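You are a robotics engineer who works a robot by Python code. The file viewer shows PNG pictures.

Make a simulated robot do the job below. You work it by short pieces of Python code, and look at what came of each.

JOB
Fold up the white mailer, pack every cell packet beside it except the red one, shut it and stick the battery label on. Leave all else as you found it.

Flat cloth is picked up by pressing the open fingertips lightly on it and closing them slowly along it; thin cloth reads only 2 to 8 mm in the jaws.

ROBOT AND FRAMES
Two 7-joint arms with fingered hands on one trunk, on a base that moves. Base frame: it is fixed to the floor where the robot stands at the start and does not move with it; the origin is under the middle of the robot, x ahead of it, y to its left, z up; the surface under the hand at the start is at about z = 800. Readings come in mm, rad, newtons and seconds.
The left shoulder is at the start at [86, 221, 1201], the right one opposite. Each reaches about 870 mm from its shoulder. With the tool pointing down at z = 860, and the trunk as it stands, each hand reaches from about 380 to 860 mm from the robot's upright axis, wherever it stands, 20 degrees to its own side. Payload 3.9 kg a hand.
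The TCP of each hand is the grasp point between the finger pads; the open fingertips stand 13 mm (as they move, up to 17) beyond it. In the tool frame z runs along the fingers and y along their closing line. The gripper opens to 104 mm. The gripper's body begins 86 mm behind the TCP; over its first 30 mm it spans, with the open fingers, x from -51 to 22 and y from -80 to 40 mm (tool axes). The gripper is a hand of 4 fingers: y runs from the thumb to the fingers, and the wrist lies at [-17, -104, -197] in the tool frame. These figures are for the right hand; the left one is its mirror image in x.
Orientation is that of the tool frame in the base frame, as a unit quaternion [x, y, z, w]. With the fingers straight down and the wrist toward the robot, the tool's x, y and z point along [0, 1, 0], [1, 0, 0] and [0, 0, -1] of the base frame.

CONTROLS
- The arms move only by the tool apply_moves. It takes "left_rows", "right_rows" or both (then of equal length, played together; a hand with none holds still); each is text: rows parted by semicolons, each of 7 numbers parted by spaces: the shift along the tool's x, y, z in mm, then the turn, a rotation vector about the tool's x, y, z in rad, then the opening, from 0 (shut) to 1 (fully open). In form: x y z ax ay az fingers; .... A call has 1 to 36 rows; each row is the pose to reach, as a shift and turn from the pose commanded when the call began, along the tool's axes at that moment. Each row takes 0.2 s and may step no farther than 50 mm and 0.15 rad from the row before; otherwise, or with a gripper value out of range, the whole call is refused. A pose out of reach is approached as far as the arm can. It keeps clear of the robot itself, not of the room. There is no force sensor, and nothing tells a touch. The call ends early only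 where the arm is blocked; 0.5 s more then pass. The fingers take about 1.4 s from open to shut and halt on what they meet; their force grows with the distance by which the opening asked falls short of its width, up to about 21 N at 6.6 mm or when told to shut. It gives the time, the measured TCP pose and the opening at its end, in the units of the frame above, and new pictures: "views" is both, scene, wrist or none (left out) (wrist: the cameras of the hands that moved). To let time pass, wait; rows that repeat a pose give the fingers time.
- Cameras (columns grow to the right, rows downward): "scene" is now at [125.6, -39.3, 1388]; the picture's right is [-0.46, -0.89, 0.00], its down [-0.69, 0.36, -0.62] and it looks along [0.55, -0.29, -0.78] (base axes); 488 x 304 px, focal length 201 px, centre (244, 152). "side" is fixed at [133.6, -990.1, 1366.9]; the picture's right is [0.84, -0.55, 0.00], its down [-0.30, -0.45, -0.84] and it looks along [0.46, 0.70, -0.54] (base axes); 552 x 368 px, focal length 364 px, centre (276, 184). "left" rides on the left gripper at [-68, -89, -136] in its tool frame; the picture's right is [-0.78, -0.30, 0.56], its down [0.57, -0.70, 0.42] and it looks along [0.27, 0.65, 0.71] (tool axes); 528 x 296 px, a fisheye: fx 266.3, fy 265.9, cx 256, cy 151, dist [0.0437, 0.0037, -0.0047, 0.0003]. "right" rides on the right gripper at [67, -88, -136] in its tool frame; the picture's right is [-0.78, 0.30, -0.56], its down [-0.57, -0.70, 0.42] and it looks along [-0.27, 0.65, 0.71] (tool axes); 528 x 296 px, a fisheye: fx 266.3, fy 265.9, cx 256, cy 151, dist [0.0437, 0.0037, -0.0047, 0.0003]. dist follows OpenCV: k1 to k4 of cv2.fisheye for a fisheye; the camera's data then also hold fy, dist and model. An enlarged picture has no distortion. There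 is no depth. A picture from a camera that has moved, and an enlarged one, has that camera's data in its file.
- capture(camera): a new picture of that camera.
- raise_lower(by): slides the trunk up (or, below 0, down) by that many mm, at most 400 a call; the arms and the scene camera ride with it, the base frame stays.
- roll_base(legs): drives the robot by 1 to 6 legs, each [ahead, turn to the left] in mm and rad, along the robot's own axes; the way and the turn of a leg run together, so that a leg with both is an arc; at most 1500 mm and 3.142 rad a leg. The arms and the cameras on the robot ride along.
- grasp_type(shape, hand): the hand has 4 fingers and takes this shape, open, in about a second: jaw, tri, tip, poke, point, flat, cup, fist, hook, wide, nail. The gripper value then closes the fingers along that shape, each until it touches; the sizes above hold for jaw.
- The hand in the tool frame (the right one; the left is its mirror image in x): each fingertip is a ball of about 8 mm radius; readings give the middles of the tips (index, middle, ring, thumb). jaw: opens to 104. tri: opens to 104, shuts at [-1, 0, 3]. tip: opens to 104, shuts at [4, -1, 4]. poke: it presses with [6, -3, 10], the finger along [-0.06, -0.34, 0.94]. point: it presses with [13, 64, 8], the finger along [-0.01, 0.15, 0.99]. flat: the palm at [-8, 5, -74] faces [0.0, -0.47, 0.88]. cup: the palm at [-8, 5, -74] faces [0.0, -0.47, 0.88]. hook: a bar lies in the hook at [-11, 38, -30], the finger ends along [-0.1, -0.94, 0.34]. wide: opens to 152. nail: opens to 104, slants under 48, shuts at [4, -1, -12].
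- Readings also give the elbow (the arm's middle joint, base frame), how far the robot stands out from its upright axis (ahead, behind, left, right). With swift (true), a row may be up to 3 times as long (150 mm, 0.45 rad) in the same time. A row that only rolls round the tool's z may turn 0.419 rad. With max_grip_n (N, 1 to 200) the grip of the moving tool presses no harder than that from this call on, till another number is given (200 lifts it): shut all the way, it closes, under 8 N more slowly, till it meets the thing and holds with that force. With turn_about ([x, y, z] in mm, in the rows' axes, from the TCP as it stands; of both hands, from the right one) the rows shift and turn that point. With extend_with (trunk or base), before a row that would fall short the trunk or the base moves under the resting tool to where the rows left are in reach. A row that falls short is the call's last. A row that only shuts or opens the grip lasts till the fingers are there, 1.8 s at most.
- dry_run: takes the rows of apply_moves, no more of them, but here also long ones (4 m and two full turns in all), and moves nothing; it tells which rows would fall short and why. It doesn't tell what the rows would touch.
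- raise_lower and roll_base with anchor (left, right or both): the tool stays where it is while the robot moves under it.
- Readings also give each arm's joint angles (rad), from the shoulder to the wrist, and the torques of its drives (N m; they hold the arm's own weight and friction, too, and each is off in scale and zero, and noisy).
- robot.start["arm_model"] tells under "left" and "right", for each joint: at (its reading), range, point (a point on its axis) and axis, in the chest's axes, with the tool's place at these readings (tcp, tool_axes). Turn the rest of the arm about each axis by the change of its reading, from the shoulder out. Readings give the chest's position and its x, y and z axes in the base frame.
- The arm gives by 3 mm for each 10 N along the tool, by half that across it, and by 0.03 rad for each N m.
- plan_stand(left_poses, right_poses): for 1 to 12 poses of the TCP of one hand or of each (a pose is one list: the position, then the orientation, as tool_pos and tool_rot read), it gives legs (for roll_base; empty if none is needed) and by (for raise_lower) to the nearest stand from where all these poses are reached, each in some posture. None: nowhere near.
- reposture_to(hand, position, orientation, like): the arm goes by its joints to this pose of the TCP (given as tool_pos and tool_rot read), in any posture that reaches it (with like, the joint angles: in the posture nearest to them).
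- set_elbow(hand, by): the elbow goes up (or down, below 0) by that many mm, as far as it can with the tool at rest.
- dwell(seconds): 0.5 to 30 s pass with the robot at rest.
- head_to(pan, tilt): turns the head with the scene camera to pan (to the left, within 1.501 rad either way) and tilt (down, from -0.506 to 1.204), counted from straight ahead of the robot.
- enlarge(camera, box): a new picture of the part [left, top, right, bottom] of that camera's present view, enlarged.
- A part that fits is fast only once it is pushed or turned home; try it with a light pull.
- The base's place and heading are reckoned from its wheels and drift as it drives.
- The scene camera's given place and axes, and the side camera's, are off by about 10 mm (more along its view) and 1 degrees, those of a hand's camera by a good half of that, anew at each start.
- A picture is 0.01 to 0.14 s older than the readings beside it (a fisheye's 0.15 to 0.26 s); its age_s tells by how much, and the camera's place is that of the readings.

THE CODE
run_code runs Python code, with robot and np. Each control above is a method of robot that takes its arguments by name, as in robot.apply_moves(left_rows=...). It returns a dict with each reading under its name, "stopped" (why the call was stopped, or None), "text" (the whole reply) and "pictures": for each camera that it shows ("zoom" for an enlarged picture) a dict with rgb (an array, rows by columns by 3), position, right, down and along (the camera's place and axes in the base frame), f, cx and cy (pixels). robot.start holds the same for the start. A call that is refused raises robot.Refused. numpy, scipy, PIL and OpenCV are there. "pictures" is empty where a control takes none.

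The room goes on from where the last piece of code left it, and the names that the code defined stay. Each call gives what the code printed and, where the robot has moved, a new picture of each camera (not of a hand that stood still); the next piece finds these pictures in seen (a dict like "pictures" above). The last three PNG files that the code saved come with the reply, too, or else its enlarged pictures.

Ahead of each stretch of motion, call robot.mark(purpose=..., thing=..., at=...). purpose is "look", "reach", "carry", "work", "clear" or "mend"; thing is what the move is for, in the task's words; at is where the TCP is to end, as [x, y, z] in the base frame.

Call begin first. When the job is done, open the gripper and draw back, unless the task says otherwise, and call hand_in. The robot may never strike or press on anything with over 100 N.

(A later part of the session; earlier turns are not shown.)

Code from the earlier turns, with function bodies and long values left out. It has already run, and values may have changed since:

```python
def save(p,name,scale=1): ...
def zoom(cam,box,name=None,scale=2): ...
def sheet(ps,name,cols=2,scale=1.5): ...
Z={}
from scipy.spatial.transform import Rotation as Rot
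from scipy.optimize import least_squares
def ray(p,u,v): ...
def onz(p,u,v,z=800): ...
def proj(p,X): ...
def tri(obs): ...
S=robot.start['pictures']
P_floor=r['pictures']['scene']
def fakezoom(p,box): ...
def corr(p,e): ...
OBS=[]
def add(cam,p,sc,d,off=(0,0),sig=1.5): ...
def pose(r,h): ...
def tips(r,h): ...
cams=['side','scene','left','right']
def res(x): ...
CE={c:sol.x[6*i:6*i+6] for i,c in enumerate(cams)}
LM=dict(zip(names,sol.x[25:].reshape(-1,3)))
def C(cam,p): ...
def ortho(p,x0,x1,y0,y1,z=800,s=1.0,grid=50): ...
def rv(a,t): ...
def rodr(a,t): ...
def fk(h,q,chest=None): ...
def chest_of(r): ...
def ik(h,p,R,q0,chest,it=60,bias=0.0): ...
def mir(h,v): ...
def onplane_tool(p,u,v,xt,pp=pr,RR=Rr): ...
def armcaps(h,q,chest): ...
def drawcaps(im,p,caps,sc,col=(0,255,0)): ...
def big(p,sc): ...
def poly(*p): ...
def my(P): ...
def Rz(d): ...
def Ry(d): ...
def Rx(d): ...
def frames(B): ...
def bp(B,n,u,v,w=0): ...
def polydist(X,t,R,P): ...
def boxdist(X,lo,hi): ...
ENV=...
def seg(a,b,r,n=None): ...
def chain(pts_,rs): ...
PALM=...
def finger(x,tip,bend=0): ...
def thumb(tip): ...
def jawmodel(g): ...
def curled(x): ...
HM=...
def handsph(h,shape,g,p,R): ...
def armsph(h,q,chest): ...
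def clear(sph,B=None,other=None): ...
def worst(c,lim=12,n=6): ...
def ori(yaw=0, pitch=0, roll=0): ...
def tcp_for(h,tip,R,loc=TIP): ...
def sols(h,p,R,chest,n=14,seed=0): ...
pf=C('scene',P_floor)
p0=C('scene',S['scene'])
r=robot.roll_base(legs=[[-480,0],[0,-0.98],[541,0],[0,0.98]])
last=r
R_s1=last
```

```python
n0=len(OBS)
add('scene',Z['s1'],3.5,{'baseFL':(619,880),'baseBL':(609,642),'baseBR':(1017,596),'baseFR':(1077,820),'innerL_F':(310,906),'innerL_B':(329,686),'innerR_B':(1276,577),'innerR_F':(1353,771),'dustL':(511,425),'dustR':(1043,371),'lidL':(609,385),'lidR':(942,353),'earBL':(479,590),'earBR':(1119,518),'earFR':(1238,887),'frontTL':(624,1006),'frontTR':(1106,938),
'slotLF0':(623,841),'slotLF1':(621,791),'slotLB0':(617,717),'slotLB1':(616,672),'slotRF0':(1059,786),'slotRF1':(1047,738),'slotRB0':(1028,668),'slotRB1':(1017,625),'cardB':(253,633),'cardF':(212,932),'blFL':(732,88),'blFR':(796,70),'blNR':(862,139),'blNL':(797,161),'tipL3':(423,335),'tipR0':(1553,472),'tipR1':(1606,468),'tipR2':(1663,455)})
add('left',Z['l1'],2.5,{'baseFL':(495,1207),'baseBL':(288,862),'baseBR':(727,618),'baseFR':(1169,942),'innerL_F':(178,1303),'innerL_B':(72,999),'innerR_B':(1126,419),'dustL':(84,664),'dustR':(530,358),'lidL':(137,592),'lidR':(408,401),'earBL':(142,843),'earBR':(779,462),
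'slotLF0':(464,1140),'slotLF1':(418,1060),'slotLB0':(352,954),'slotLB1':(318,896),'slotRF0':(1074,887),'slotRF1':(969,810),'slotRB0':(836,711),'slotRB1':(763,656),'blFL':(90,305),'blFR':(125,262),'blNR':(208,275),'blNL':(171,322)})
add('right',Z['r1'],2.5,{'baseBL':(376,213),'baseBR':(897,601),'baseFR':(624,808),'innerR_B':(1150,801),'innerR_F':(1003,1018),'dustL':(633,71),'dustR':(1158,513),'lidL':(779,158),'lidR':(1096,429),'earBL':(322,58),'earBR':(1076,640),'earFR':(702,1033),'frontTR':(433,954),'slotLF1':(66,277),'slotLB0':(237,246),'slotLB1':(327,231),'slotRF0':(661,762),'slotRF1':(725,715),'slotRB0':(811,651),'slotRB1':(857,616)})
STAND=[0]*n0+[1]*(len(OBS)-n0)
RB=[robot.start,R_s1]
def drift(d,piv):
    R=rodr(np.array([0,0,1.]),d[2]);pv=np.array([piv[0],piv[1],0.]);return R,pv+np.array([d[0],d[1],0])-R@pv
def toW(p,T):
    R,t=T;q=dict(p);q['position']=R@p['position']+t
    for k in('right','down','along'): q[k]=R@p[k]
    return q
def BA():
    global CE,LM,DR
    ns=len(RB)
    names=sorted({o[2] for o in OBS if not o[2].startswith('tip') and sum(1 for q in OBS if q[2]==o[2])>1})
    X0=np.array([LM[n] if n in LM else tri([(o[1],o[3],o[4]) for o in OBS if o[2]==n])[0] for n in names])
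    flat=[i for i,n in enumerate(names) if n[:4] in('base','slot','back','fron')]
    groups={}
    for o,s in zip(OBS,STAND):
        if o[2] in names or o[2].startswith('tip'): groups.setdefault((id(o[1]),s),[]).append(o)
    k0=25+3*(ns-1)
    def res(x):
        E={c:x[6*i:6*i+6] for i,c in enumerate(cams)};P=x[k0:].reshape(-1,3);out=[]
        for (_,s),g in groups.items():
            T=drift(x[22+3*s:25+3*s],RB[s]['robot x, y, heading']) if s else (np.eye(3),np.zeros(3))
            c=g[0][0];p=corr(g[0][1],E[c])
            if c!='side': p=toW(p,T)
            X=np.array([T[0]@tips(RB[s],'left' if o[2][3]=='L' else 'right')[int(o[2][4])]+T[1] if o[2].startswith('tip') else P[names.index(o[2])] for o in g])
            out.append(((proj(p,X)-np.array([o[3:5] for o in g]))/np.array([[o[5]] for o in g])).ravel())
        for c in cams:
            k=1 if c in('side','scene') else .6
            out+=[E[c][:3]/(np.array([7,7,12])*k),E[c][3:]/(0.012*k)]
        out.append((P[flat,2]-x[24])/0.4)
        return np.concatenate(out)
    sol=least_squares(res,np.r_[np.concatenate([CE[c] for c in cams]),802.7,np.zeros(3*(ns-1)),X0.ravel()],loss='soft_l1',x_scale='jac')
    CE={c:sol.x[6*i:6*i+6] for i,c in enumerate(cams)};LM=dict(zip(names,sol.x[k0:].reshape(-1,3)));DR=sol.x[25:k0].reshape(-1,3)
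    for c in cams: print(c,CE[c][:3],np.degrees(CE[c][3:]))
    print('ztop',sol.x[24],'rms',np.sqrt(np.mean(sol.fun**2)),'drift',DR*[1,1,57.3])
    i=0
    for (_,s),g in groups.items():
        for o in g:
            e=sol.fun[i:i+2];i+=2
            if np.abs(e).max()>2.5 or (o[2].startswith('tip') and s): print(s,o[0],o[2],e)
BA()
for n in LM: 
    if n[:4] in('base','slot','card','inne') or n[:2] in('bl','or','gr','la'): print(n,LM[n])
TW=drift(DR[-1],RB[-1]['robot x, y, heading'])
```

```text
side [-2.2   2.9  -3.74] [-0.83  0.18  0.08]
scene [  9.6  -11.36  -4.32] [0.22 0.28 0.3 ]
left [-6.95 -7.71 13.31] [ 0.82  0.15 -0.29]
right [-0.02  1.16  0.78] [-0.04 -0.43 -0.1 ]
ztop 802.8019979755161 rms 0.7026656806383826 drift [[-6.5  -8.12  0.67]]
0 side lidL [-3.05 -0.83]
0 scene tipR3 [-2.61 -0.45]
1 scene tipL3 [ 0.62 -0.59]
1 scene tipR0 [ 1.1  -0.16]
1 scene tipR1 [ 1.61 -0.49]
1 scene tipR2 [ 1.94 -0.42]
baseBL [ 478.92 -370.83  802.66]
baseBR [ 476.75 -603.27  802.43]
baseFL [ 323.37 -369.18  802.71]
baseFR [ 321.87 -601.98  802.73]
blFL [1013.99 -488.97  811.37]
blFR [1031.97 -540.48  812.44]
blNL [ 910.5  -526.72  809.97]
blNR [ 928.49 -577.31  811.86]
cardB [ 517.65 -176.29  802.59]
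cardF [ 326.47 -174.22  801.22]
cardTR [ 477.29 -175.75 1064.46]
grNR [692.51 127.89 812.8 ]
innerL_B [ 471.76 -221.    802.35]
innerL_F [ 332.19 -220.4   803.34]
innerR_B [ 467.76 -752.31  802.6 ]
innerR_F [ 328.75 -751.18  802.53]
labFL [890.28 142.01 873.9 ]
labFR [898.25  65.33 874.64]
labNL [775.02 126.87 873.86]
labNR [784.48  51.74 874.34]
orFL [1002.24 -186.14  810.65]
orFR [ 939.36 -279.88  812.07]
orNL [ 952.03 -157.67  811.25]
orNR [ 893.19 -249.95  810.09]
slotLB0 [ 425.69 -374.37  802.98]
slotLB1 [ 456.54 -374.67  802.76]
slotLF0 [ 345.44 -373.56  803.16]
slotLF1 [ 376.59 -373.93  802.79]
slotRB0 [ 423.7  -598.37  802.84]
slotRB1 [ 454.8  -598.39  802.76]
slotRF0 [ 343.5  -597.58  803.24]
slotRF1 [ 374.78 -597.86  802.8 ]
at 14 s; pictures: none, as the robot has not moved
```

```python
B0=dict(x=400.1,y=-486.1,yaw=-0.46)
def CW(cam,p):
    q=corr(p,CE[cam]);return q if cam=='side' else toW(q,TW)
def wpose(r,h):
    p,R=pose(r,h);return TW[0]@p+TW[1],TW[0]@R
def wtips(r,h): return tips(r,h)@TW[0].T+TW[1]
def wchest(r):
    t,R=chest_of(r);return TW[0]@t+TW[1],TW[0]@R
def odo(X): return [round(float(a),1) for a in TW[0].T@(np.array(X,float)-TW[1])]
robot.mark(purpose="reach",thing="white mailer",at=odo([360,-540,820]))
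robot.grasp_type(shape='point',hand='left')
last=robot.grasp_type(shape='point',hand='right')
print(last['text'])
Z['pt_l']=zoom('side',[160,10,280,130],'a.png',2.2)
Z['pt_r']=zoom('side',[210,240,380,368],'b.png',2.2)
Z['pt_r2']=zoom('scene',[320,50,430,140],'c.png',2.5)
```

```text
clock: 17.5
left_tool_pos: [427.6, -359.4, 1096.6]
left_tool_rot: [0.712, 0.702, 0.0, -0.001]
left_gripper_width: 0.0
left_shape: point
left_fingertips: [[-12.2, 59.0, 2.4], [10.7, -6.9, -56.0], [30.6, -10.5, -61.2], [-18.0, 30.0, -26.7]]
left_joint angles: [0.878, 0.33, -0.431, 1.885, 0.356, -1.941, 0.757]
left_joint torques: [15.91, 0.31, 5.07, 5.59, -0.89, 0.63, 0.22]
left_elbow: [156.0, -166.9, 1042.4]
right_tool_pos: [273.9, -792.7, 1003.0]
right_tool_rot: [0.713, 0.701, 0.0, 0.0]
right_gripper_width: 0.2
right_shape: point
right_fingertips: [[13.7, 62.9, 0.7], [-10.5, -6.6, -53.4], [-30.9, -9.6, -57.5], [21.8, 37.3, -18.5]]
right_joint angles: [0.072, 2.555, -0.632, 2.421, 0.613, -0.105, 1.716]
right_joint torques: [5.75, 7.69, 4.26, -4.17, -0.04, -0.09, 0.09]
right_elbow: [-96.3, -823.3, 1427.5]
trunk travel left (down, up): [-646.0, 294.0]
robot x, y, heading: [-171.6, -428.4, -0.013]
stands out: [671.0, 241.0, 334.0, 473.0]
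chest position: [-174.5, -427.4, 1193.9]
chest axes: [[0.9999, -0.0147, -0.0001], [0.0147, 0.9999, 0.0001], [0.0001, -0.0001, 1.0]]
head pan, tilt: [-0.152, 1.002]
at 17 s; pictures: scene, right, left, side, a.png, b.png, c.png
```

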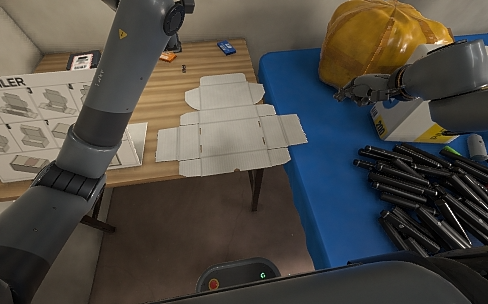

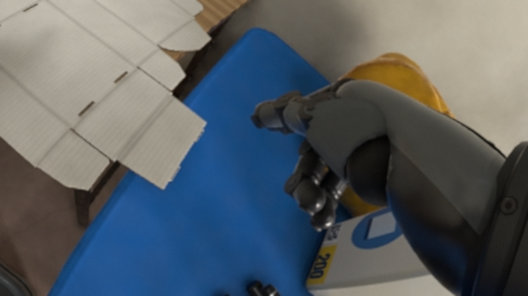

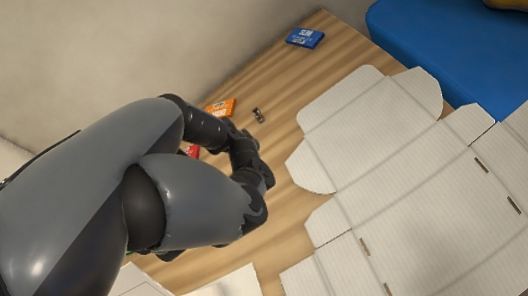

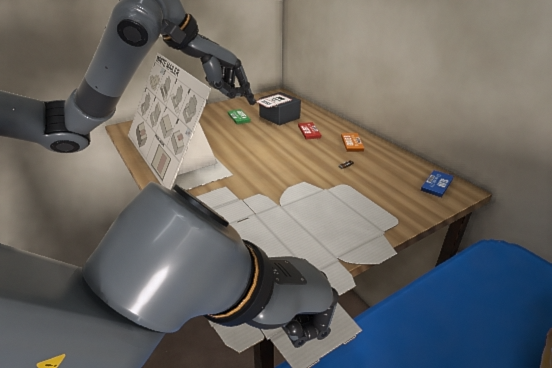

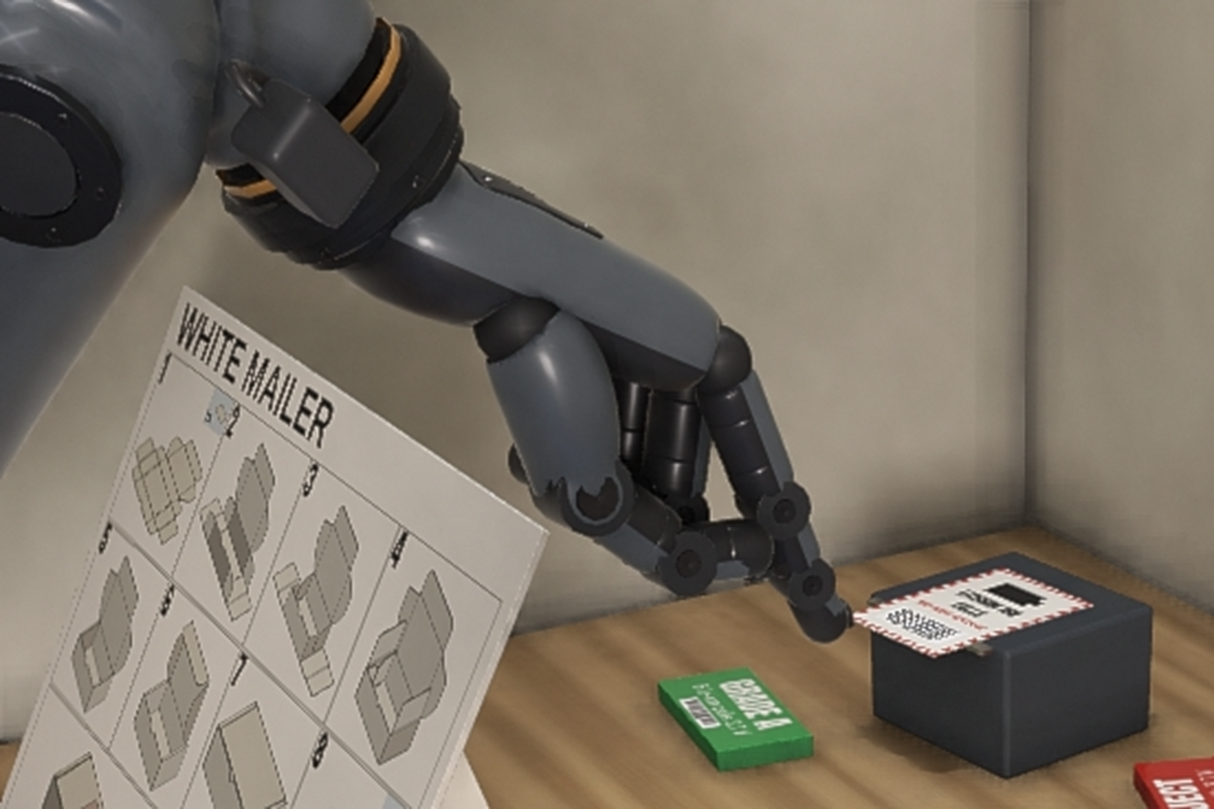

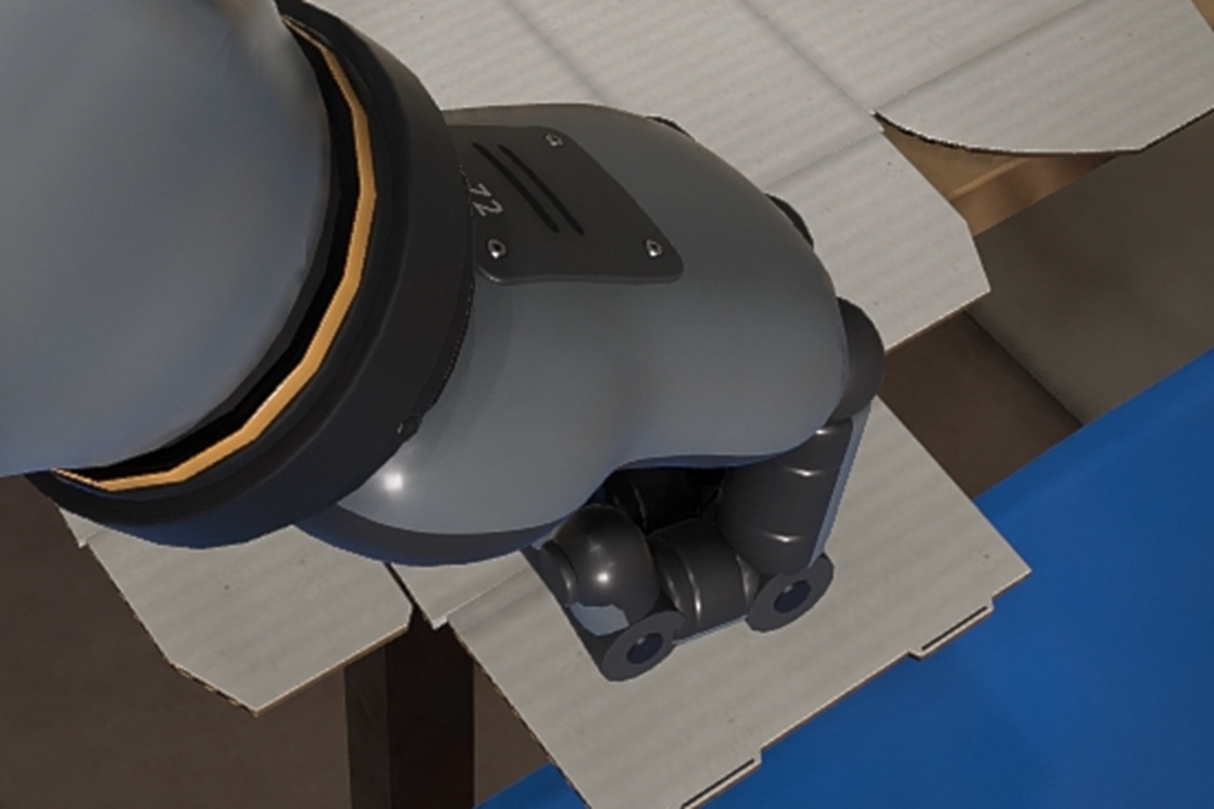

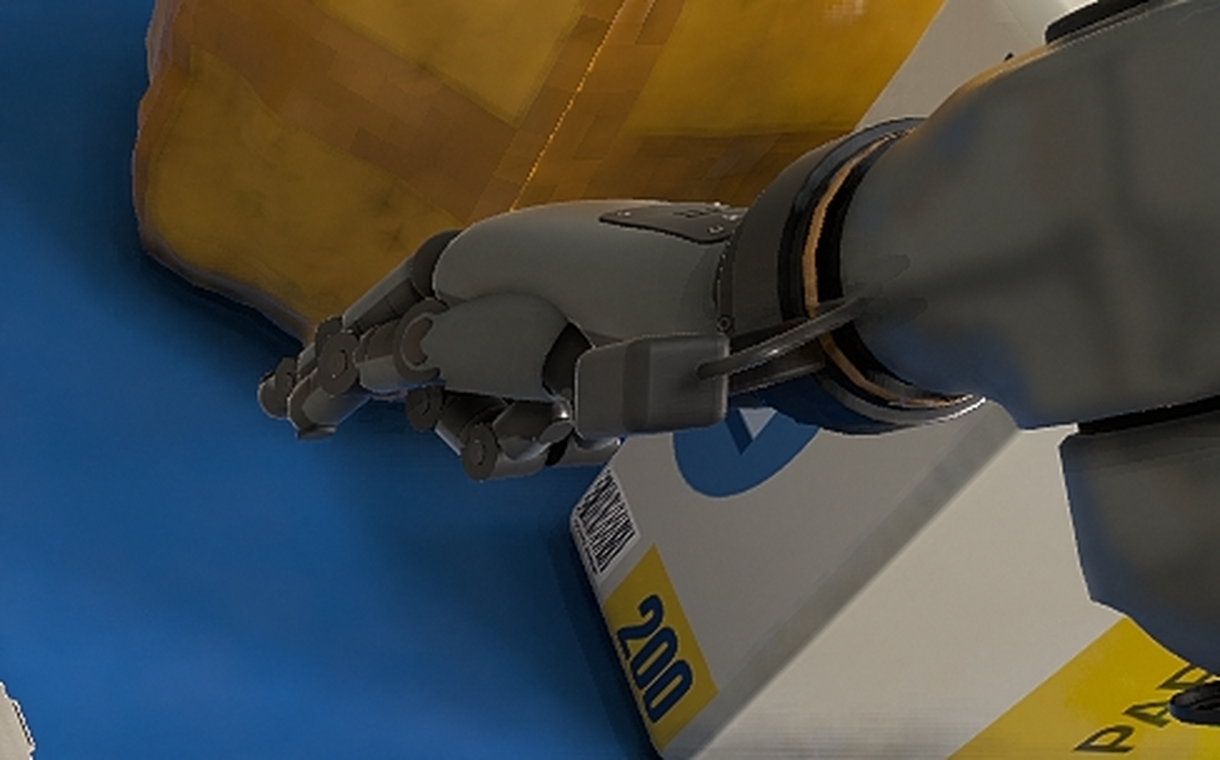

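```python
HM['point']={'index':finger(12,[13,61,2]),'mid':chain([[-11,30,-80],[-11,18,-35],[-11,-5,-38],[-10.5,-7,-54]],[10,10,9]),'ring':chain([[-35,30,-80],[-34,16,-37],[-32,-8,-41],[-31,-10,-58]],[10,10,9]),'thumb':chain([[0,-24,-95],[12,-12,-48],[16,12,-26],[20,34,-23]],[15,11,9]),'palm':PALM}
PT=np.array([12.5,60,2.4])
def IDX(g=1): return np.array([7+5*g,8+51.5*g,3.5])
def MID(g=1): return np.array([-11,8+51.5*g,3.7])
def THB(g=1): return np.array([0,-8.5-51.3*g,2.5-1.7*g])
CMD={};GRIP={'left':1.,'right':1.};SHAPE={'left':'point','right':'point'}
def sync(h=None,r=None):
    for k in ([h] if h else ['left','right']): CMD[k]=wpose(r or last,k)
sync()
def K(h,pt,R,loc=(0,0,0),g=None,n=None):
    # key frame: the tool point loc stands at pt
    return dict(p=np.array(pt,float)-R@mir(h,loc),R=R,loc=mir(h,loc),g=g,n=n)
def build(h,keys,v=35,w=0.12,start=None,g0=None):
    p,R=start or CMD[h];g=GRIP[h] if g0 is None else g0;out=[]
    for k in keys:
        loc=k['loc'];a=p+R@loc;b=k['p']+k['R']@loc;dr=Rot.from_matrix(R.T@k['R']).as_rotvec();g1=g if k['g'] is None else k['g']
        n=k['n'] or max(1,int(np.ceil(max(np.linalg.norm(b-a)/v,np.linalg.norm(k['p']-p)/v,np.linalg.norm(dr)/w,abs(g1-g)/0.16)-1e-6)))
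        for i in range(1,n+1):
            s=i/n;Ri=R@Rot.from_rotvec(dr*s).as_matrix();out.append((a+(b-a)*s-Ri@loc,Ri,g+(g1-g)*s))
        p,R,g=out[-1]
    return out
def smooth(path,start,it=2):
    # round the corners of a free-air path
    P=[(start[0],start[1],path[0][2])]+list(path)
    for _ in range(it):
        Q=[P[0]]
        for a,b,c in zip(P[:-2],P[1:-1],P[2:]):
            d=(Rot.from_matrix(b[1].T@a[1]).as_rotvec()+Rot.from_matrix(b[1].T@c[1]).as_rotvec())/4
            Q.append(((a[0]+2*b[0]+c[0])/4,b[1]@Rot.from_rotvec(d).as_matrix(),b[2]))
        P=Q+[P[-1]]
    return P[1:]
def rows(h,path,ref=None):
    p0,R0_=ref or CMD[h]
    return ';'.join(' '.join('%.2f'%a for a in R0_.T@(p-p0))+' '+' '.join('%.5f'%a for a in Rot.from_matrix(R0_.T@R).as_rotvec())+' %.3f'%np.clip(g,0,1) for p,R,g in path)
def state(r=None,hs=('left','right')):
    r=r or last
    for h in hs:
        p,R=wpose(r,h)
        print(h,'tcp',p.round(1),'err',(p-CMD[h][0]).round(1),'rot err',np.degrees(Rot.from_matrix(R@CMD[h][1].T).as_rotvec()).round(1),'w',r[h+'_gripper_width'],'q',np.round(r[h+'_joint angles'],2),'el',r[h+'_elbow'],'\n   tips',wtips(r,h).round(1).tolist(),'loc',r[h+'_fingertips'],'tau',r[h+'_joint torques'])
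    print('chest z',r['chest position'][2],'clock',r['clock'],'stopped',r['stopped'])
def go(left=None,right=None,show=True,**kw):
    global last
    P={h:list(p) for h,p in (('left',left),('right',right)) if p}
    n=max(len(p) for p in P.values())
    for p in P.values(): p+=[p[-1]]*(n-len(p))
    nch=int(np.ceil(n/36));sz=int(np.ceil(n/nch))
    for i in range(0,n,sz):
        last=robot.apply_moves(**{h+'_rows':rows(h,p[i:i+sz]) for h,p in P.items()},**kw)
        short=[l for l in last['text'].split('\n') if ':' not in l or l.split(':')[0] not in last]
        if short: print('NOTE',short)
        for h,p in P.items():
            e=p[i:i+sz][-1];CMD[h]=(e[0],e[1]);GRIP[h]=e[2]
        if last['stopped']:
            print('STOPPED',last['stopped']);break
    if show: state(hs=tuple(P))
    return not last['stopped']
def dry(left=None,right=None):
    kw={}
    for h,p in (('left',left),('right',right)):
        if p:
            st=int(np.ceil(len(p)/36));kw[h+'_rows']=rows(h,p[::-1][::st][::-1])
    print('dry:',robot.dry_run(**kw)['text'])
def allsph(h,p,R,g,q,chest,shape=None):
    s=handsph(h,shape or SHAPE[h],g,p,R);s.update(armsph(h,q,chest));return s
def cursph(h): 
    return allsph(h,*wpose(last,h),GRIP[h],last[h+'_joint angles'],wchest(last))
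def check(h,path,Bs=None,other=None,q0=None,shape=None,step=1,lim=12,bias=0.05,chest=None,n=6):
    q=np.array(last[h+'_joint angles'] if q0 is None else q0);chest=chest or wchest(last)
    for i,(p,R,g) in enumerate(path):
        q,e=ik(h,p,R,q,chest,it=25,bias=bias)
        if i%step==0 or i==len(path)-1:
            B=Bs[i] if isinstance(Bs,list) else Bs
            o=other[i] if isinstance(other,list) else other
            print(i,p.round(),q.round(1),'ERR %.0f'%e if e>2 else '',worst(clear(allsph(h,p,R,g,q,chest,shape),B,o),lim,n))
    return q
B1=dict(x=322,y=-544,yaw=-0.46)
RH1=ori(-20,0,0)
pL=build('left',[K('left',bp(B0,'base',20,-40)*[1,1,0]+[0,0,850],RH1,PT),K('left',bp(B0,'base',20,-40)*[1,1,0]+[0,0,813],RH1,PT,n=3)])
pD=build('left',[K('left',bp(B1,'base',20,-40)*[1,1,0]+[0,0,811],RH1,PT)],start=pL[-1][:2],v=20)
qL=check('left',pL+pD,[B0]*len(pL)+[B1]*len(pD),step=3,lim=30)
oL=allsph('left',*pD[-1],qL,wchest(last))
FD=np.array([0,.34,.94]);FD/=np.linalg.norm(FD)
def backpose(B,th,r=61,v=-105,gap=0,g=1):
    hr=min(th,60)+max(0,th-60)*0.45; gam=np.clip(th/90,0,1)*28
    Rw=Rz(B['yaw'])@Ry(-hr)           # the hand turns with the wall
    Rh=np.array([[1,0,0],[0,0,1],[0,-1,0.]])   # palm up, fingers to the left
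    R=Rw@Rz(gam)@Rx(24)@Rh
    return K('right',bp(dict(B,back=th),'back',75.3+r,v,-(9.7+gap)),R,IDX(g),g=g,n=1)
ths=list(np.linspace(0,120,16))
pB=[(k['p'],k['R'],k['g']) for k in [backpose(B1,t) for t in ths]]
for mg,q in sols('right',*pB[0][:2],wchest(last),n=20):
    print('start',q.round(2),fk('right',q,wchest(last))[2][3].round())
    check('right',pB,[dict(B1,back=t) for t in ths],oL,q0=q,shape='jaw',step=3)
print(worst(clear(oL,dict(B1,back=120)),40))
```

```text
0 [ 414. -375. 1069.] [ 0.8  0.4 -0.5  1.9  0.4 -1.9  0.8]  
3 [ 396. -419.  988.] [ 0.8  0.5 -0.7  1.9  0.4 -1.7  0.9]  
6 [ 379. -464.  907.] [ 0.7  0.5 -1.   1.9  0.4 -1.4  1. ]  
9 [ 368. -494.  840.] [ 0.7  0.4 -1.1  1.8  0.3 -1.3  1. ]  index/base:27 index/table:30
12 [ 352. -506.  815.] [ 0.7  0.4 -1.1  1.7  0.2 -1.2  1. ]  index/back:2 index/base:4 index/table:5 thumb/base:26 thumb/table:29
15 [ 305. -540.  814.] [ 0.7  0.3 -1.2  1.8  0.2 -1.3  1.1]  index/base:1 index/table:3 thumb/base:25 thumb/table:28 index/leg:29
16 [ 290. -552.  813.] [ 0.7  0.3 -1.3  1.8  0.1 -1.3  1.2]  index/base:0 index/table:3 thumb/base:24 thumb/table:27 index/leg:28
index/base:0 palm/lid:0 ring/lid:1 index/table:3 mid/lid:8 wrist/tuck:11
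at 17 s; pictures: none, as the robot has not moved
```

```python
ch2=(wchest(last)[0]-[0,0,110],wchest(last)[1])
RH1=ori(-5,5,0)
pL=build('left',[K('left',bp(B0,'base',14,-40)*[1,1,0]+[0,0,850],RH1,PT),K('left',bp(B0,'base',14,-40)*[1,1,0]+[0,0,813],RH1,PT,n=3)])
pD=build('left',[K('left',bp(B1,'base',14,-40)*[1,1,0]+[0,0,811],RH1,PT)],start=pL[-1][:2],v=20)
qL=check('left',pL+pD,[B0]*len(pL)+[B1]*len(pD),step=4,lim=30,chest=ch2)
oL=allsph('left',*pD[-1],qL,ch2)
print(worst(clear(oL,dict(B1,back=120)),40))
for mg,q in sols('right',*pB[0][:2],ch2,n=30):
    print('start',q.round(2),fk('right',q,ch2)[2][3].round())
    check('right',pB,[dict(B1,back=t) for t in ths],oL,q0=q,shape='jaw',step=3,chest=ch2)
```

```text
0 [ 413. -377. 1069.] [ 1.2  0.6 -0.6  1.9  0.8 -1.9  1. ]  
4 [ 384. -443.  958.] [ 1.2  0.8 -1.   2.   0.8 -1.6  1.4]  
8 [ 355. -509.  847.] [ 1.2  0.6 -1.4  2.   0.6 -1.5  1.6]  
12 [ 339. -520.  810.] [ 1.2  0.6 -1.5  2.   0.5 -1.5  1.7]  index/back:2 index/base:2 index/table:5 thumb/base:23 thumb/table:26
16 [ 277. -566.  808.] [ 1.2  0.4 -1.5  2.   0.5 -1.6  1.8]  index/base:0 index/table:3 thumb/base:21 thumb/table:24 index/leg:28
index/base:0 index/table:3 thumb/base:21 thumb/table:24 index/lid:24 palm/lid:25
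start [ 0.78  0.75 -0.8   0.48 -0.61  1.68 -2.03] [ 106. -811.  951.]
0 [ 445. -677.  845.] [ 0.8  0.8 -0.8  0.5 -0.6  1.7 -2. ]  index/back:-0 mid/back:-0 palm/earBR:0 fore/blue:1 ring/back:1 palm/inR:2
3 [ 427. -679.  862.] [ 0.8  0.8 -0.9  0.6 -0.6  1.7 -2.4]  mid/back:-0 index/back:-0 ring/back:1 ring/earBR:1 mid/earBR:2 index/earBR:2
6 [ 402. -679.  872.] [ 0.7  0.9 -0.7  0.8 -0.7  1.6 -2.8]  index/back:-0 mid/back:-0 mid/earBR:1 ring/earBR:1 index/earBR:2 ring/back:3
9 [ 376. -679.  878.] [ 0.6  1.  -0.5  1.  -0.9  1.5 -2.9]  ring/earBR:-3 mid/back:-3 mid/earBR:-3 index/back:-0 index/earBR:3 ring/back:3
12 [ 349. -679.  878.] [ 0.4  1.  -0.3  1.2 -1.1  1.4 -3. ]  ring/earBR:-7 mid/earBR:-7 mid/back:-7 index/back:-0 index/earBR:3 index/lid:4
15 [ 321. -679.  864.] [ 0.3  0.4  0.4  1.4 -1.8  1.8 -3. ] ERR 28 ring/earBR:-11 mid/earBR:-8 mid/back:-8 index/back:-0 index/earBR:4 index/lid:4
start [ 1.3   0.79 -2.17  0.49 -2.56 -1.68  1.04] [ 160. -791. 1050.]
0 [ 445. -677.  845.] [ 1.3  0.8 -2.2  0.5 -2.6 -1.7  1. ]  index/back:-0 mid/back:-0 palm/earBR:0 ring/back:1 palm/inR:2 index/earBR:2
3 [ 427. -679.  862.] [ 1.4  0.8 -2.2  0.6 -2.6 -1.7  0.6]  mid/back:-0 index/back:-0 ring/back:1 ring/earBR:1 mid/earBR:2 index/earBR:2
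6 [ 402. -679.  872.] [ 1.5  1.  -2.3  0.8 -2.7 -1.5  0.2]  index/back:-0 mid/back:-0 mid/earBR:1 ring/earBR:1 index/earBR:2 ring/back:3
9 [ 376. -679.  878.] [ 1.7  1.1 -2.3  1.1 -2.7 -1.3 -0.2]  ring/earBR:-3 mid/back:-3 mid/earBR:-3 index/back:-0 index/earBR:3 ring/back:3
12 [ 349. -679.  878.] [ 1.8  1.2 -2.4  1.3 -2.8 -1.1 -0.3]  ring/earBR:-7 mid/earBR:-7 mid/back:-7 index/back:-0 index/earBR:3 index/lid:4
15 [ 321. -679.  864.] [ 1.8  1.4 -2.4  1.5 -2.8 -1.  -0.6]  ring/earBR:-11 mid/earBR:-8 mid/back:-8 index/back:-0 index/earBR:4 index/lid:4
start [ 0.74  0.58 -0.11  0.4  -1.29  1.82 -1.97] [ 112. -787.  936.]
0 [ 445. -677.  845.] [ 0.7  0.6 -0.2  0.4 -1.2  1.8 -2. ]  fore/pens:-5 fore/blue:-1 index/back:-0 mid/back:-0 palm/earBR:0 ring/back:1
3 [ 427. -679.  862.] [ 0.7  0.7 -0.3  0.5 -1.1  1.8 -2.4]  mid/back:-0 index/back:-0 ring/back:1 ring/earBR:1 mid/earBR:2 index/earBR:2
6 [ 402. -679.  872.] [ 0.6  0.8 -0.3  0.7 -1.1  1.7 -2.7]  index/back:-0 mid/back:-0 mid/earBR:1 ring/earBR:1 index/earBR:2 ring/back:3
9 [ 376. -679.  878.] [ 0.5  0.9 -0.3  1.  -1.1  1.6 -2.9]  ring/earBR:-3 mid/back:-3 mid/earBR:-3 index/back:-0 index/earBR:3 ring/back:3
12 [ 349. -679.  878.] [ 0.4  0.9 -0.2  1.2 -1.2  1.5 -2.9]  ring/earBR:-7 mid/earBR:-7 mid/back:-7 index/back:-0 index/earBR:3 index/lid:4
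15 [ 321. -679.  864.] [ 0.3  0.4  0.4  1.4 -1.8  1.8 -3. ] ERR 28 ring/earBR:-11 mid/earBR:-8 mid/back:-8 index/back:-0 index/earBR:4 index/lid:4
start [ 0.67  0.51  0.22  0.88  1.67 -1.86  1.61] [  99. -780.  915.]
0 [ 445. -677.  845.] [ 0.7  0.5  0.2  0.9  1.7 -1.8  1.6]  index/back:-0 mid/back:-0 palm/earBR:0 ring/back:1 palm/inR:2 index/earBR:2
3 [ 427. -679.  862.] [ 0.7  0.6  0.   0.9  1.9 -1.8  1.2]  mid/back:-0 index/back:-0 ring/back:1 ring/earBR:1 mid/earBR:2 index/earBR:2
6 [ 402. -679.  872.] [ 0.6  0.7 -0.1  1.1  1.9 -1.7  0.9]  index/back:-0 mid/back:-0 mid/earBR:1 ring/earBR:1 index/earBR:2 ring/back:3
9 [ 376. -679.  878.] [ 0.5  0.8 -0.1  1.4  1.9 -1.6  0.7]  ring/earBR:-3 mid/back:-3 mid/earBR:-3 index/back:-0 index/earBR:3 ring/back:3
12 [ 349. -679.  878.] [ 0.3  0.9 -0.   1.6  1.9 -1.5  0.6]  ring/earBR:-7 mid/earBR:-7 mid/back:-7 index/back:-0 index/earBR:3 index/lid:4
15 [ 321. -679.  864.] [ 0.2  0.9  0.   1.8  1.9 -1.4  0.4]  ring/earBR:-11 mid/earBR:-8 mid/back:-8 index/back:-0 index/earBR:4 index/lid:4
start [ 1.34  0.43  2.48  0.43 -0.93 -1.99  1.  ] [ 179. -733. 1031.]
0 [ 445. -677.  845.] [ 1.3  0.4  2.5  0.4 -0.9 -2.   1. ]  index/back:-0 mid/back:-0 palm/earBR:0 ring/back:1 palm/inR:2 index/earBR:2
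3 [ 427. -679.  862.] [ 1.4  0.4  2.5  0.5 -1.1 -2.   0.6] ERR 3 mid/back:-0 index/back:-0 ring/back:1 ring/earBR:1 mid/earBR:2 index/earBR:2
6 [ 402. -679.  872.] [ 1.5  0.4  2.5  0.7 -1.2 -2.   0. ]  index/back:-0 mid/back:-0 mid/earBR:1 ring/earBR:1 index/earBR:2 ring/back:3
9 [ 376. -679.  878.] [ 1.7  0.3  2.4  1.  -1.2 -2.  -0.4]  ring/earBR:-3 mid/back:-3 mid/earBR:-3 index/back:-0 index/earBR:3 ring/back:3
12 [ 349. -679.  878.] [ 1.7  0.1  2.4  1.2 -1.2 -2.  -0.7]  ring/earBR:-7 mid/earBR:-7 mid/back:-7 index/back:-0 index/earBR:3 index/lid:4
15 [ 321. -679.  864.] [ 1.8  0.1  2.4  1.4 -1.1 -2.  -0.9]  ring/earBR:-11 mid/earBR:-8 mid/back:-8 index/back:-0 index/earBR:4 index/lid:4
at 17 s; pictures: none, as the robot has not moved
```

```python
def RNG(g=1): return np.array([-30-5*g,8+51.5*g,0.3])
RPU=np.array([[1,0,0],[0,0,1],[0,-1,0.]])
def backpose(B,th,r=56,v=None,gap=0,g=1):
    hr=np.interp(th,[0,30,60,90,135],[-4,22,45,62,85]); gam=np.interp(th,[0,20,60,90],[-18,-12,10,20])
    if v is None: v=np.interp(th,[0,12,30],[-120,-120,-108])
    R=Rz(B['yaw'])@Ry(-hr)@Rz(gam)@Rx(23)@RPU
    return K('right',bp(dict(B,back=th),'back',75.3+r,v,-(9.7+gap)),R,RNG(g),g=g,n=1)
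def kp(keys): return [(k['p'],k['R'],k['g']) for k in keys]
ths=list(np.linspace(0,120,16))
pB=kp([backpose(B1,t) for t in ths]);BsB=[dict(B1,back=t) for t in ths]
def W(B,u,v,z): return np.array([B['x'],B['y'],800])+Rz(B['yaw'])@np.array([u,v,z],float)
seq=[K('right',W(B1,86,-172,35),backpose(B1,100)['R'],RNG()),K('right',W(B1,30,-95,35),Rz(10)@backpose(B1,100)['R'],RNG()),
K('right',W(B1,-30,-220,90),ori(60,25,0),IDX()),K('right',W(B1,-190,-100,40),ori(35,35,0),IDX()),
K('right',W(B1,-135,-40,-10),ori(30,35,0),IDX()),K('right',W(B1,-55,-40,60),ori(30,15,0),IDX()),
K('right',W(B1,-90,-170,35),ori(20,10,0),IDX()),K('right',W(B1,-30,-100,35),ori(60,10,0),IDX()),
K('right',W(B1,-10,-255,-10),ori(55,45,0),THB()),K('right',W(B1,0,-128,130),ori(75,40,0),THB()),K('right',W(B1,0,-60,70),ori(85,25,0),THB()),K('right',W(B1,0,-115,30),ori(90,0,0))]
pS=build('right',seq,start=pB[-1][:2],g0=1,v=50,w=.25)
ch2=(wchest(last)[0]-[0,0,50],wchest(last)[1])
for mg,q in sols('right',*pB[0][:2],ch2,n=40):
    print('start',q.round(2),fk('right',q,ch2)[2][3].round())
    q=check('right',pB,BsB,oL,q0=q,shape='jaw',step=5,chest=ch2,n=4)
    check('right',pS,None,None,q0=q,shape='jaw',step=4,chest=ch2,n=3)
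```

```text
12 [ 201. -764.  844.] [-0.6  0.6  0.5  2.2  1.8 -1.2 -1.1]  
16 [ 123. -650.  784.] [-1.1  0.9  0.1  2.5  2.2 -0.2 -1.6]  thumb/blue:5
20 [ 222. -623.  848.] [ 2.   1.6 -2.5  2.5  2.8  0.5 -1.2] ERR 31 
24 [ 208. -733.  828.] [-0.2  2.2 -0.4  2.5  2.6  0.1 -0.9]  
28 [ 315. -742.  833.] [-0.2  1.1  0.1  1.8  2.2 -0.9 -1.3]  
32 [ 333. -662.  935.] [ 0.1  0.8  0.2  1.9  2.1 -1.2 -1. ]  
36 [ 326. -550.  896.] [ 0.3  0.8 -0.2  1.9  1.8 -1.2 -0.9]  
39 [ 321. -659.  830.] [ 0.4  1.  -0.4  1.9  1.6 -1.4 -1. ]  
start [ 0.8   0.88 -1.38  0.66  0.04  1.29 -2.11] [  91. -837. 1021.]
0 [ 482. -698.  845.] [ 0.8  0.9 -1.4  0.7  0.   1.3 -2.1]  ring/earBR:0 mid/dustR:0 ring/back:2 index/dustR:2
5 [ 448. -677.  895.] [ 0.8  0.8 -1.2  0.6 -0.2  1.5 -2.6]  palm/earBR:-1 ring/back:0 ring/earBR:2 mid/dustR:3
10 [ 392. -665.  919.] [ 0.7  1.  -0.8  0.9 -0.6  1.4 -2.9]  ring/back:0 ring/earBR:2 mid/lid:8 mid/back:8
15 [ 332. -662.  907.] [ 0.2  0.7 -0.   1.3 -1.3  1.5 -3. ]  thumb/dustR:-7 ring/back:0 ring/earBR:2 ring/lid:9
0 [ 352. -694.  901.] [ 0.4  0.7  0.1  1.1 -1.4  1.6 -3. ]  
4 [ 307. -677.  888.] [ 0.2  0.7  0.   1.2 -1.4  1.7 -3. ] ERR 74 
8 [ 279. -771.  869.] [-0.4  0.8  0.2  1.5 -1.4  1.5 -3. ] ERR 467 fore/pens:-29 wrist/pens:-14
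12 [ 201. -764.  844.] [-0.5  2.1 -0.4  1.9 -2.4 -0.8 -2.5]  
16 [ 123. -650.  784.] [ 1.4  2.1 -2.5  2.3 -2.3 -0.6 -3. ] ERR 68 thumb/blue:5
20 [ 222. -623.  848.] [-0.3  1.6 -0.1  2.4 -2.3  0.4 -2.5]  
24 [ 208. -733.  828.] [-1.1  1.9  0.5  2.1 -1.9  0.  -3. ] ERR 37 
28 [ 315. -742.  833.] [-1.1  2.5  0.2  1.6 -2.  -1.  -2.5] ERR 36 
32 [ 333. -662.  935.] [-1.1  2.5  0.4  1.5 -2.2 -1.2 -2.3]  
36 [ 326. -550.  896.] [-1.1  2.5  0.8  1.7 -2.8 -0.7 -1.9] ERR 41 
39 [ 321. -659.  830.] [-1.1  2.5  0.5  1.7 -2.8 -0.7 -2.2] ERR 86 
start [ 0.65  0.66 -0.51  0.47 -0.8   1.44 -1.93] [  87. -803.  979.]
0 [ 482. -698.  845.] [ 0.6  0.7 -0.5  0.5 -0.8  1.4 -1.9]  fore/pens:-2 ring/earBR:0 mid/dustR:0 ring/back:2
5 [ 448. -677.  895.] [ 0.7  0.7 -0.6  0.4 -0.7  1.6 -2.5]  palm/earBR:-1 ring/back:0 ring/earBR:2 mid/dustR:3
10 [ 392. -665.  919.] [ 0.6  0.9 -0.5  0.9 -0.9  1.5 -2.8]  ring/back:0 ring/earBR:2 mid/lid:8 mid/back:8
15 [ 332. -662.  907.] [ 0.2  0.7 -0.   1.3 -1.3  1.5 -3. ]  thumb/dustR:-7 ring/back:0 ring/earBR:2 ring/lid:9
0 [ 352. -694.  901.] [ 0.4  0.7  0.1  1.1 -1.4  1.6 -3. ]  
4 [ 307. -677.  888.] [ 0.2  0.7  0.   1.2 -1.4  1.7 -3. ] ERR 74 
8 [ 279. -771.  869.] [-0.4  0.8  0.2  1.5 -1.4  1.5 -3. ] ERR 467 fore/pens:-29 wrist/pens:-14
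12 [ 201. -764.  844.] [-0.5  2.1 -0.4  1.9 -2.4 -0.8 -2.5]  
16 [ 123. -650.  784.] [ 1.4  2.1 -2.5  2.3 -2.3 -0.6 -3. ] ERR 68 thumb/blue:5
20 [ 222. -623.  848.] [-0.3  1.6 -0.1  2.4 -2.3  0.4 -2.5]  
24 [ 208. -733.  828.] [-1.1  1.9  0.5  2.1 -1.9  0.  -3. ] ERR 37 
28 [ 315. -742.  833.] [-1.1  2.5  0.2  1.6 -2.  -1.  -2.5] ERR 36 
32 [ 333. -662.  935.] [-1.1  2.5  0.4  1.5 -2.2 -1.2 -2.3]  
36 [ 326. -550.  896.] [-1.1  2.5  0.8  1.7 -2.8 -0.7 -1.9] ERR 41 
39 [ 321. -659.  830.] [-1.1  2.5  0.5  1.7 -2.8 -0.7 -2.2] ERR 86 
start [ 0.69  0.38  0.7   0.44 -2.03  1.68 -1.91] [ 101. -759.  963.]
0 [ 482. -698.  845.] [ 0.7  0.4  0.6  0.4 -1.9  1.7 -1.9]  fore/pens:-5 ring/earBR:0 mid/dustR:0 ring/back:2
5 [ 448. -677.  895.] [ 0.7  0.5  0.3  0.4 -1.6  1.8 -2.5]  palm/earBR:-1 ring/back:0 ring/earBR:2 mid/dustR:3
10 [ 392. -665.  919.] [ 0.5  0.6 -0.   0.9 -1.4  1.7 -2.7]  ring/back:0 ring/earBR:2 mid/lid:8 mid/back:8
15 [ 332. -662.  907.] [ 0.2  0.7 -0.   1.3 -1.3  1.5 -3. ]  thumb/dustR:-7 ring/back:0 ring/earBR:2 ring/lid:9
0 [ 352. -694.  901.] [ 0.4  0.7  0.   1.1 -1.4  1.6 -3. ]  
4 [ 307. -677.  888.] [ 0.2  0.6  0.   1.2 -1.4  1.7 -3. ] ERR 74 
8 [ 279. -771.  869.] [-0.4  0.8  0.2  1.5 -1.4  1.5 -3. ] ERR 467 fore/pens:-32 wrist/pens:-16
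12 [ 201. -764.  844.] [-0.5  2.1 -0.4  1.9 -2.4 -0.8 -2.5]  
16 [ 123. -650.  784.] [ 1.4  2.1 -2.5  2.3 -2.3 -0.6 -3. ] ERR 68 thumb/blue:5
20 [ 222. -623.  848.] [-0.3  1.6 -0.1  2.4 -2.3  0.4 -2.5]  
24 [ 208. -733.  828.] [-1.1  1.9  0.5  2.1 -1.9  0.  -3. ] ERR 37 
28 [ 315. -742.  833.] [-1.1  2.5  0.2  1.6 -2.  -1.  -2.5] ERR 36 
32 [ 333. -662.  935.] [-1.1  2.5  0.4  1.5 -2.2 -1.2 -2.3]  
36 [ 326. -550.  896.] [-1.1  2.5  0.8  1.7 -2.8 -0.7 -1.9] ERR 41 
39 [ 321. -659.  830.] [-1.1  2.5  0.5  1.7 -2.8 -0.7 -2.2] ERR 86 
start [ 0.63  0.33  0.51  0.9   1.31 -1.7   1.64] [  92. -746.  948.]
0 [ 482. -698.  845.] [ 0.6  0.4  0.5  0.9  1.4 -1.7  1.6]  ring/earBR:0 mid/dustR:0 ring/back:2 index/dustR:2
5 [ 448. -677.  895.] [ 0.6  0.5  0.2  0.9  1.7 -1.7  1.1]  palm/earBR:-1 ring/back:0 ring/earBR:2 mid/dustR:3
10 [ 392. -665.  919.] [ 0.5  0.7 -0.   1.3  1.9 -1.6  0.8]  ring/back:0 ring/earBR:2 mid/lid:8 mid/back:8
15 [ 332. -662.  907.] [ 0.2  0.8  0.   1.6  1.9 -1.4  0.5]  thumb/dustR:-7 ring/back:0 ring/earBR:2 ring/lid:9
0 [ 352. -694.  901.] [ 0.3  0.8  0.   1.4  1.9 -1.5  0.5]  
4 [ 307. -677.  888.] [ 0.3  0.9 -0.1  1.6  2.  -1.6  0.3]  
8 [ 279. -771.  869.] [-0.1  1.   0.2  1.8  1.9 -1.4 -0.6]  
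12 [ 201. -764.  844.] [-0.6  0.6  0.5  2.2  1.8 -1.2 -1.1]  
16 [ 123. -650.  784.] [-1.1  0.9  0.1  2.5  2.2 -0.2 -1.6]  thumb/blue:5
20 [ 222. -623.  848.] [ 2.   1.6 -2.5  2.5  2.8  0.5 -1.2] ERR 31 
24 [ 208. -733.  828.] [-0.2  2.2 -0.4  2.5  2.6  0.1 -0.9]  
28 [ 315. -742.  833.] [-0.2  1.1  0.1  1.8  2.2 -0.9 -1.3]  
32 [ 333. -662.  935.] [ 0.1  0.8  0.2  1.9  2.1 -1.2 -1. ]  
36 [ 326. -550.  896.] [ 0.3  0.8 -0.2  1.9  1.8 -1.2 -0.9]  
39 [ 321. -659.  830.] [ 0.4  1.  -0.4  1.9  1.6 -1.4 -1. ]  
start [ 1.18  0.82 -2.02  0.51 -2.57 -1.39  1.11] [ 146. -803. 1084.]
0 [ 482. -698.  845.] [ 1.2  0.8 -2.1  0.5 -2.5 -1.4  1.1]  ring/earBR:0 mid/dustR:0 ring/back:2 index/dustR:2
5 [ 448. -677.  895.] [ 1.3  0.8 -2.1  0.5 -2.5 -1.6  0.5]  palm/earBR:-1 ring/back:0 ring/earBR:2 mid/dustR:3
10 [ 392. -665.  919.] [ 1.6  1.  -2.3  1.  -2.7 -1.4 -0. ]  ring/back:0 ring/earBR:2 mid/lid:8 mid/back:8
15 [ 332. -662.  907.] [ 1.7  1.3 -2.3  1.4 -2.7 -1.1 -0.5]  thumb/dustR:-7 ring/back:0 ring/earBR:2 ring/lid:9
0 [ 352. -694.  901.] [ 1.6  1.2 -2.3  1.2 -2.7 -1.3 -0.4]  
4 [ 307. -677.  888.] [ 1.7  1.2 -2.4  1.3 -2.8 -1.2 -0.6]  
8 [ 279. -771.  869.] [ 1.9  1.5 -2.5  1.5 -2.8 -1.  -1.6] ERR 12 
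12 [ 201. -764.  844.] [ 1.2  2.  -1.9  2.  -2.8 -0.7 -2.3]  
16 [ 123. -650.  784.] [ 1.4  2.1 -2.5  2.3 -2.3 -0.6 -3. ] ERR 68 thumb/blue:5
20 [ 222. -623.  848.] [-0.3  1.6 -0.1  2.4 -2.3  0.4 -2.5]  
24 [ 208. -733.  828.] [-1.1  1.9  0.5  2.1 -1.9  0.  -3. ] ERR 37 
28 [ 315. -742.  833.] [-1.1  2.5  0.2  1.6 -2.  -1.  -2.5] ERR 36 
32 [ 333. -662.  935.] [-1.1  2.5  0.4  1.5 -2.2 -1.2 -2.3]  
36 [ 326. -550.  896.] [-1.1  2.5  0.8  1.7 -2.8 -0.7 -1.9] ERR 41 
39 [ 321. -659.  830.] [-1.1  2.5  0.5  1.7 -2.8 -0.7 -2.2] ERR 86 
start [ 1.18  0.27  1.96  0.58 -0.25 -1.85  1.17] [ 170. -710. 1046.]
0 [ 482. -698.  845.] [ 1.2  0.3  1.9  0.6 -0.2 -1.9  1.2]  ring/earBR:0 mid/dustR:0 ring/back:2 index/dustR:2
5 [ 448. -677.  895.] [ 1.2  0.3  2.   0.5 -0.3 -2.   0.6]  palm/earBR:-1 ring/back:0 ring/earBR:2 mid/dustR:3
10 [ 392. -665.  919.] [ 1.6  0.3  2.4  0.9 -1.1 -2.  -0.2]  ring/back:0 ring/earBR:2 mid/lid:8 mid/back:8
15 [ 332. -662.  907.] [ 1.7  0.2  2.5  1.3 -1.1 -2.  -0.8]  thumb/dustR:-7 ring/back:0 ring/earBR:2 ring/lid:9
0 [ 352. -694.  901.] [ 1.6  0.3  2.4  1.1 -1.1 -2.  -0.6]  
4 [ 307. -677.  888.] [ 1.7  0.2  2.5  1.2 -1.3 -2.  -0.9]  
8 [ 279. -771.  869.] [ 1.7  0.2  2.3  1.5 -1.2 -2.  -2. ]  
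12 [ 201. -764.  844.] [ 1.7  0.4  2.5  1.9 -1.1 -2.  -2.8]  
16 [ 123. -650.  784.] [ 1.8  0.3  2.5  2.4 -1.1 -2.  -3. ] ERR 140 thumb/blue:5
20 [ 222. -623.  848.] [ 2.  -0.4  2.5  2.3 -0.6 -1.8 -2.2] ERR 45 
24 [ 208. -733.  828.] [ 1.8 -0.2  2.4  2.2 -0.7 -1.8 -2.4]  
28 [ 315. -742.  833.] [ 1.6  0.2  2.5  1.6 -0.9 -2.  -2.5]  
32 [ 333. -662.  935.] [ 2.   0.2  2.5  1.6 -1.1 -2.  -2.4] ERR 25 
36 [ 326. -550.  896.] [ 2.  -0.2  2.5  1.6 -1.  -1.9 -2.4]  
39 [ 321. -659.  830.] [ 1.8 -0.3  2.3  1.5 -1.2 -1.7 -2.5]
at 17 s; pictures: none, as the robot has not moved
```

```python
PT=np.array([12.2,59,2.4])
def force(h,r,r0):
    # tool force from the change of the drive torques
    p,R,P,A=fk(h,r[h+'_joint angles'],wchest(r));J=np.cross(A,wtips(r,h)[0]-P)/1000
    return np.linalg.lstsq(J,-(np.array(r[h+'_joint torques'])-np.array(r0[h+'_joint torques'])),rcond=None)[0]
sync()
pL=smooth(build('left',[K('left',W(B0,14,-38,60),RH1,PT),K('left',W(B0,14,-40,22),RH1,PT,n=2)],v=38),CMD['left'])
pL+=build('left',[K('left',W(B0,14,-40,13),RH1,PT,n=2),K('left',W(B0,14,-40,7.5),RH1,PT,n=2)],start=pL[-1][:2])
check('left',pL,B0,step=3,lim=25)
dry(left=pL)
robot.mark(purpose="reach",thing="white mailer's floor",at=odo(pL[-1][0]))
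go(left=pL)
```

```text
0 [ 412. -379. 1067.] [ 0.8  0.4 -0.5  1.9  0.4 -1.9  0.8]  
3 [ 388. -434.  977.] [ 0.7  0.4 -0.8  1.9  0.3 -1.7  1. ]  
6 [ 365. -488.  888.] [ 0.7  0.4 -1.   1.8  0.1 -1.5  1.2]  
9 [ 356. -509.  819.] [ 0.7  0.3 -1.2  1.7  0.  -1.4  1.3]  index/base:11 index/table:14
12 [ 356. -509.  807.] [ 0.6  0.3 -1.2  1.7 -0.  -1.3  1.3]  index/base:-0 index/table:3 thumb/base:21 thumb/table:23
13 [ 356. -509.  805.] [ 0.6  0.3 -1.2  1.7 -0.  -1.3  1.3]  index/base:-3 index/table:-0 thumb/base:18 thumb/table:21
dry: every row is in reach
left fingertips at the last pose, as now bent (base frame): [[419.0, -526.0, 807.0], [351.0, -496.0, 860.0], [350.0, -477.0, 865.0], [387.0, -529.0, 834.0]]
left tcp [ 355.8 -510.1  805.7] err [-0.3 -1.1  1. ] rot err [-0.  -0.4 -0.2] w 0.0 q [ 0.5   0.2  -1.04  1.62 -0.13 -1.33  1.14] el [58.7, -190.2, 948.1] 
   tips [[414.1, -527.5, 809.2], [344.7, -498.3, 860.8], [342.4, -478.1, 865.7], [381.4, -530.5, 835.1]] loc [[-12.0, 59.7, 2.2], [10.7, -6.9, -56.0], [30.6, -10.5, -61.2], [-18.0, 30.0, -26.7]] tau [10.77, -4.43, 4.25, 7.79, -1.08, 0.31, 0.23]
chest z 1193.8 clock 20.8 stopped None
at 21 s; pictures: scene, left, side
```

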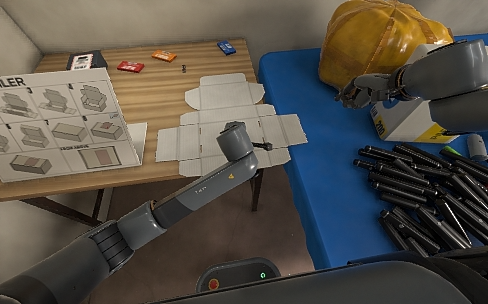

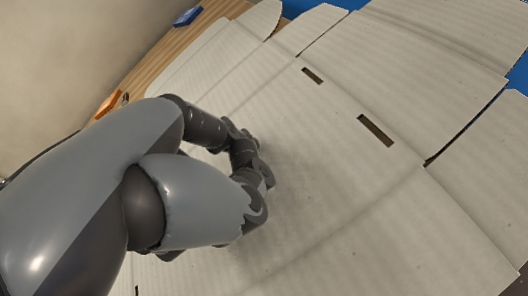

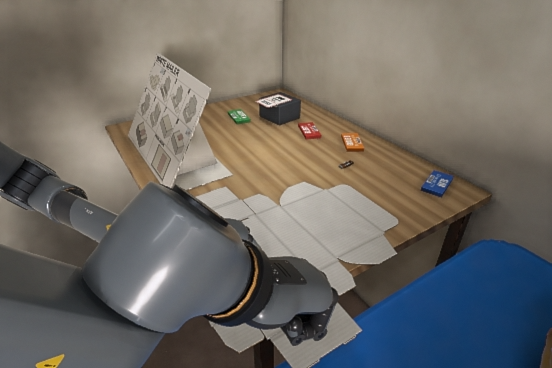

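```python
def hand_moment_fit(h,r):
    p,R,P,A=fk(h,r[h+'_joint angles'],wchest(r));t=np.array(r[h+'_joint torques'])
    return p,R,P,A,t
p,R,P,A,t=hand_moment_fit('left',R_s1)
# hand as one mass: first moment along the flange axis plus a side part
def rowsG(h,r):
    p,R,P,A,t=hand_moment_fit(h,r);g=np.array([0,0,-9.81])
    M=np.array([[-(np.cross(R[:,k],g)@A[j]) for k in range(3)]+[-(np.cross((P[5]-P[j])/1000,g)@A[j])] for j in (4,5,6)]);return M,t[4:]
M,t=rowsG('left',R_s1);print(M,t)
prior=np.array([0,0.075,0.085,1.5]);Wt=np.diag([1/.02,1/.03,1/.03,1/1.])
GP=prior+np.linalg.lstsq(np.vstack([M/.03,Wt]),np.r_[(t-M@prior)/.03,np.zeros(4)],rcond=None)[0];print(GP)
def fz(h,r=None,i=0):
    r=r or last;M,t=rowsG(h,r);gp=GP*([1,1,1,1] if h=='left' else [-1,1,1,1]);p,R,P,A,_=hand_moment_fit(h,r)
    J=np.cross(A[4:],wtips(r,h)[i]-P[4:])/1000;e=-(t-M@gp)
    return 'resid %s Jz %s Fz %.1f'%(e.round(2),J[:,2].round(3),e@J[:,2]/(J[:,2]@J[:,2]))
print(fz('left'));print(fz('right',R_s1))
```

```text
[[-3.18 -6.28  0.   -0.35]
 [-5.38  7.13 -0.   -0.  ]
 [-5.9   0.   -0.    0.  ]] [-0.85  0.6   0.22]
[-0.03  0.06  0.08  1.67]
resid [-0.13  0.18 -0.  ] Jz [-0.2   0.09  0.02] Fz 0.9
resid [0.14 0.24 0.12] Jz [-0.   -0.    0.02] Fz 6.2
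at 21 s; pictures: none, as the robot has not moved
```

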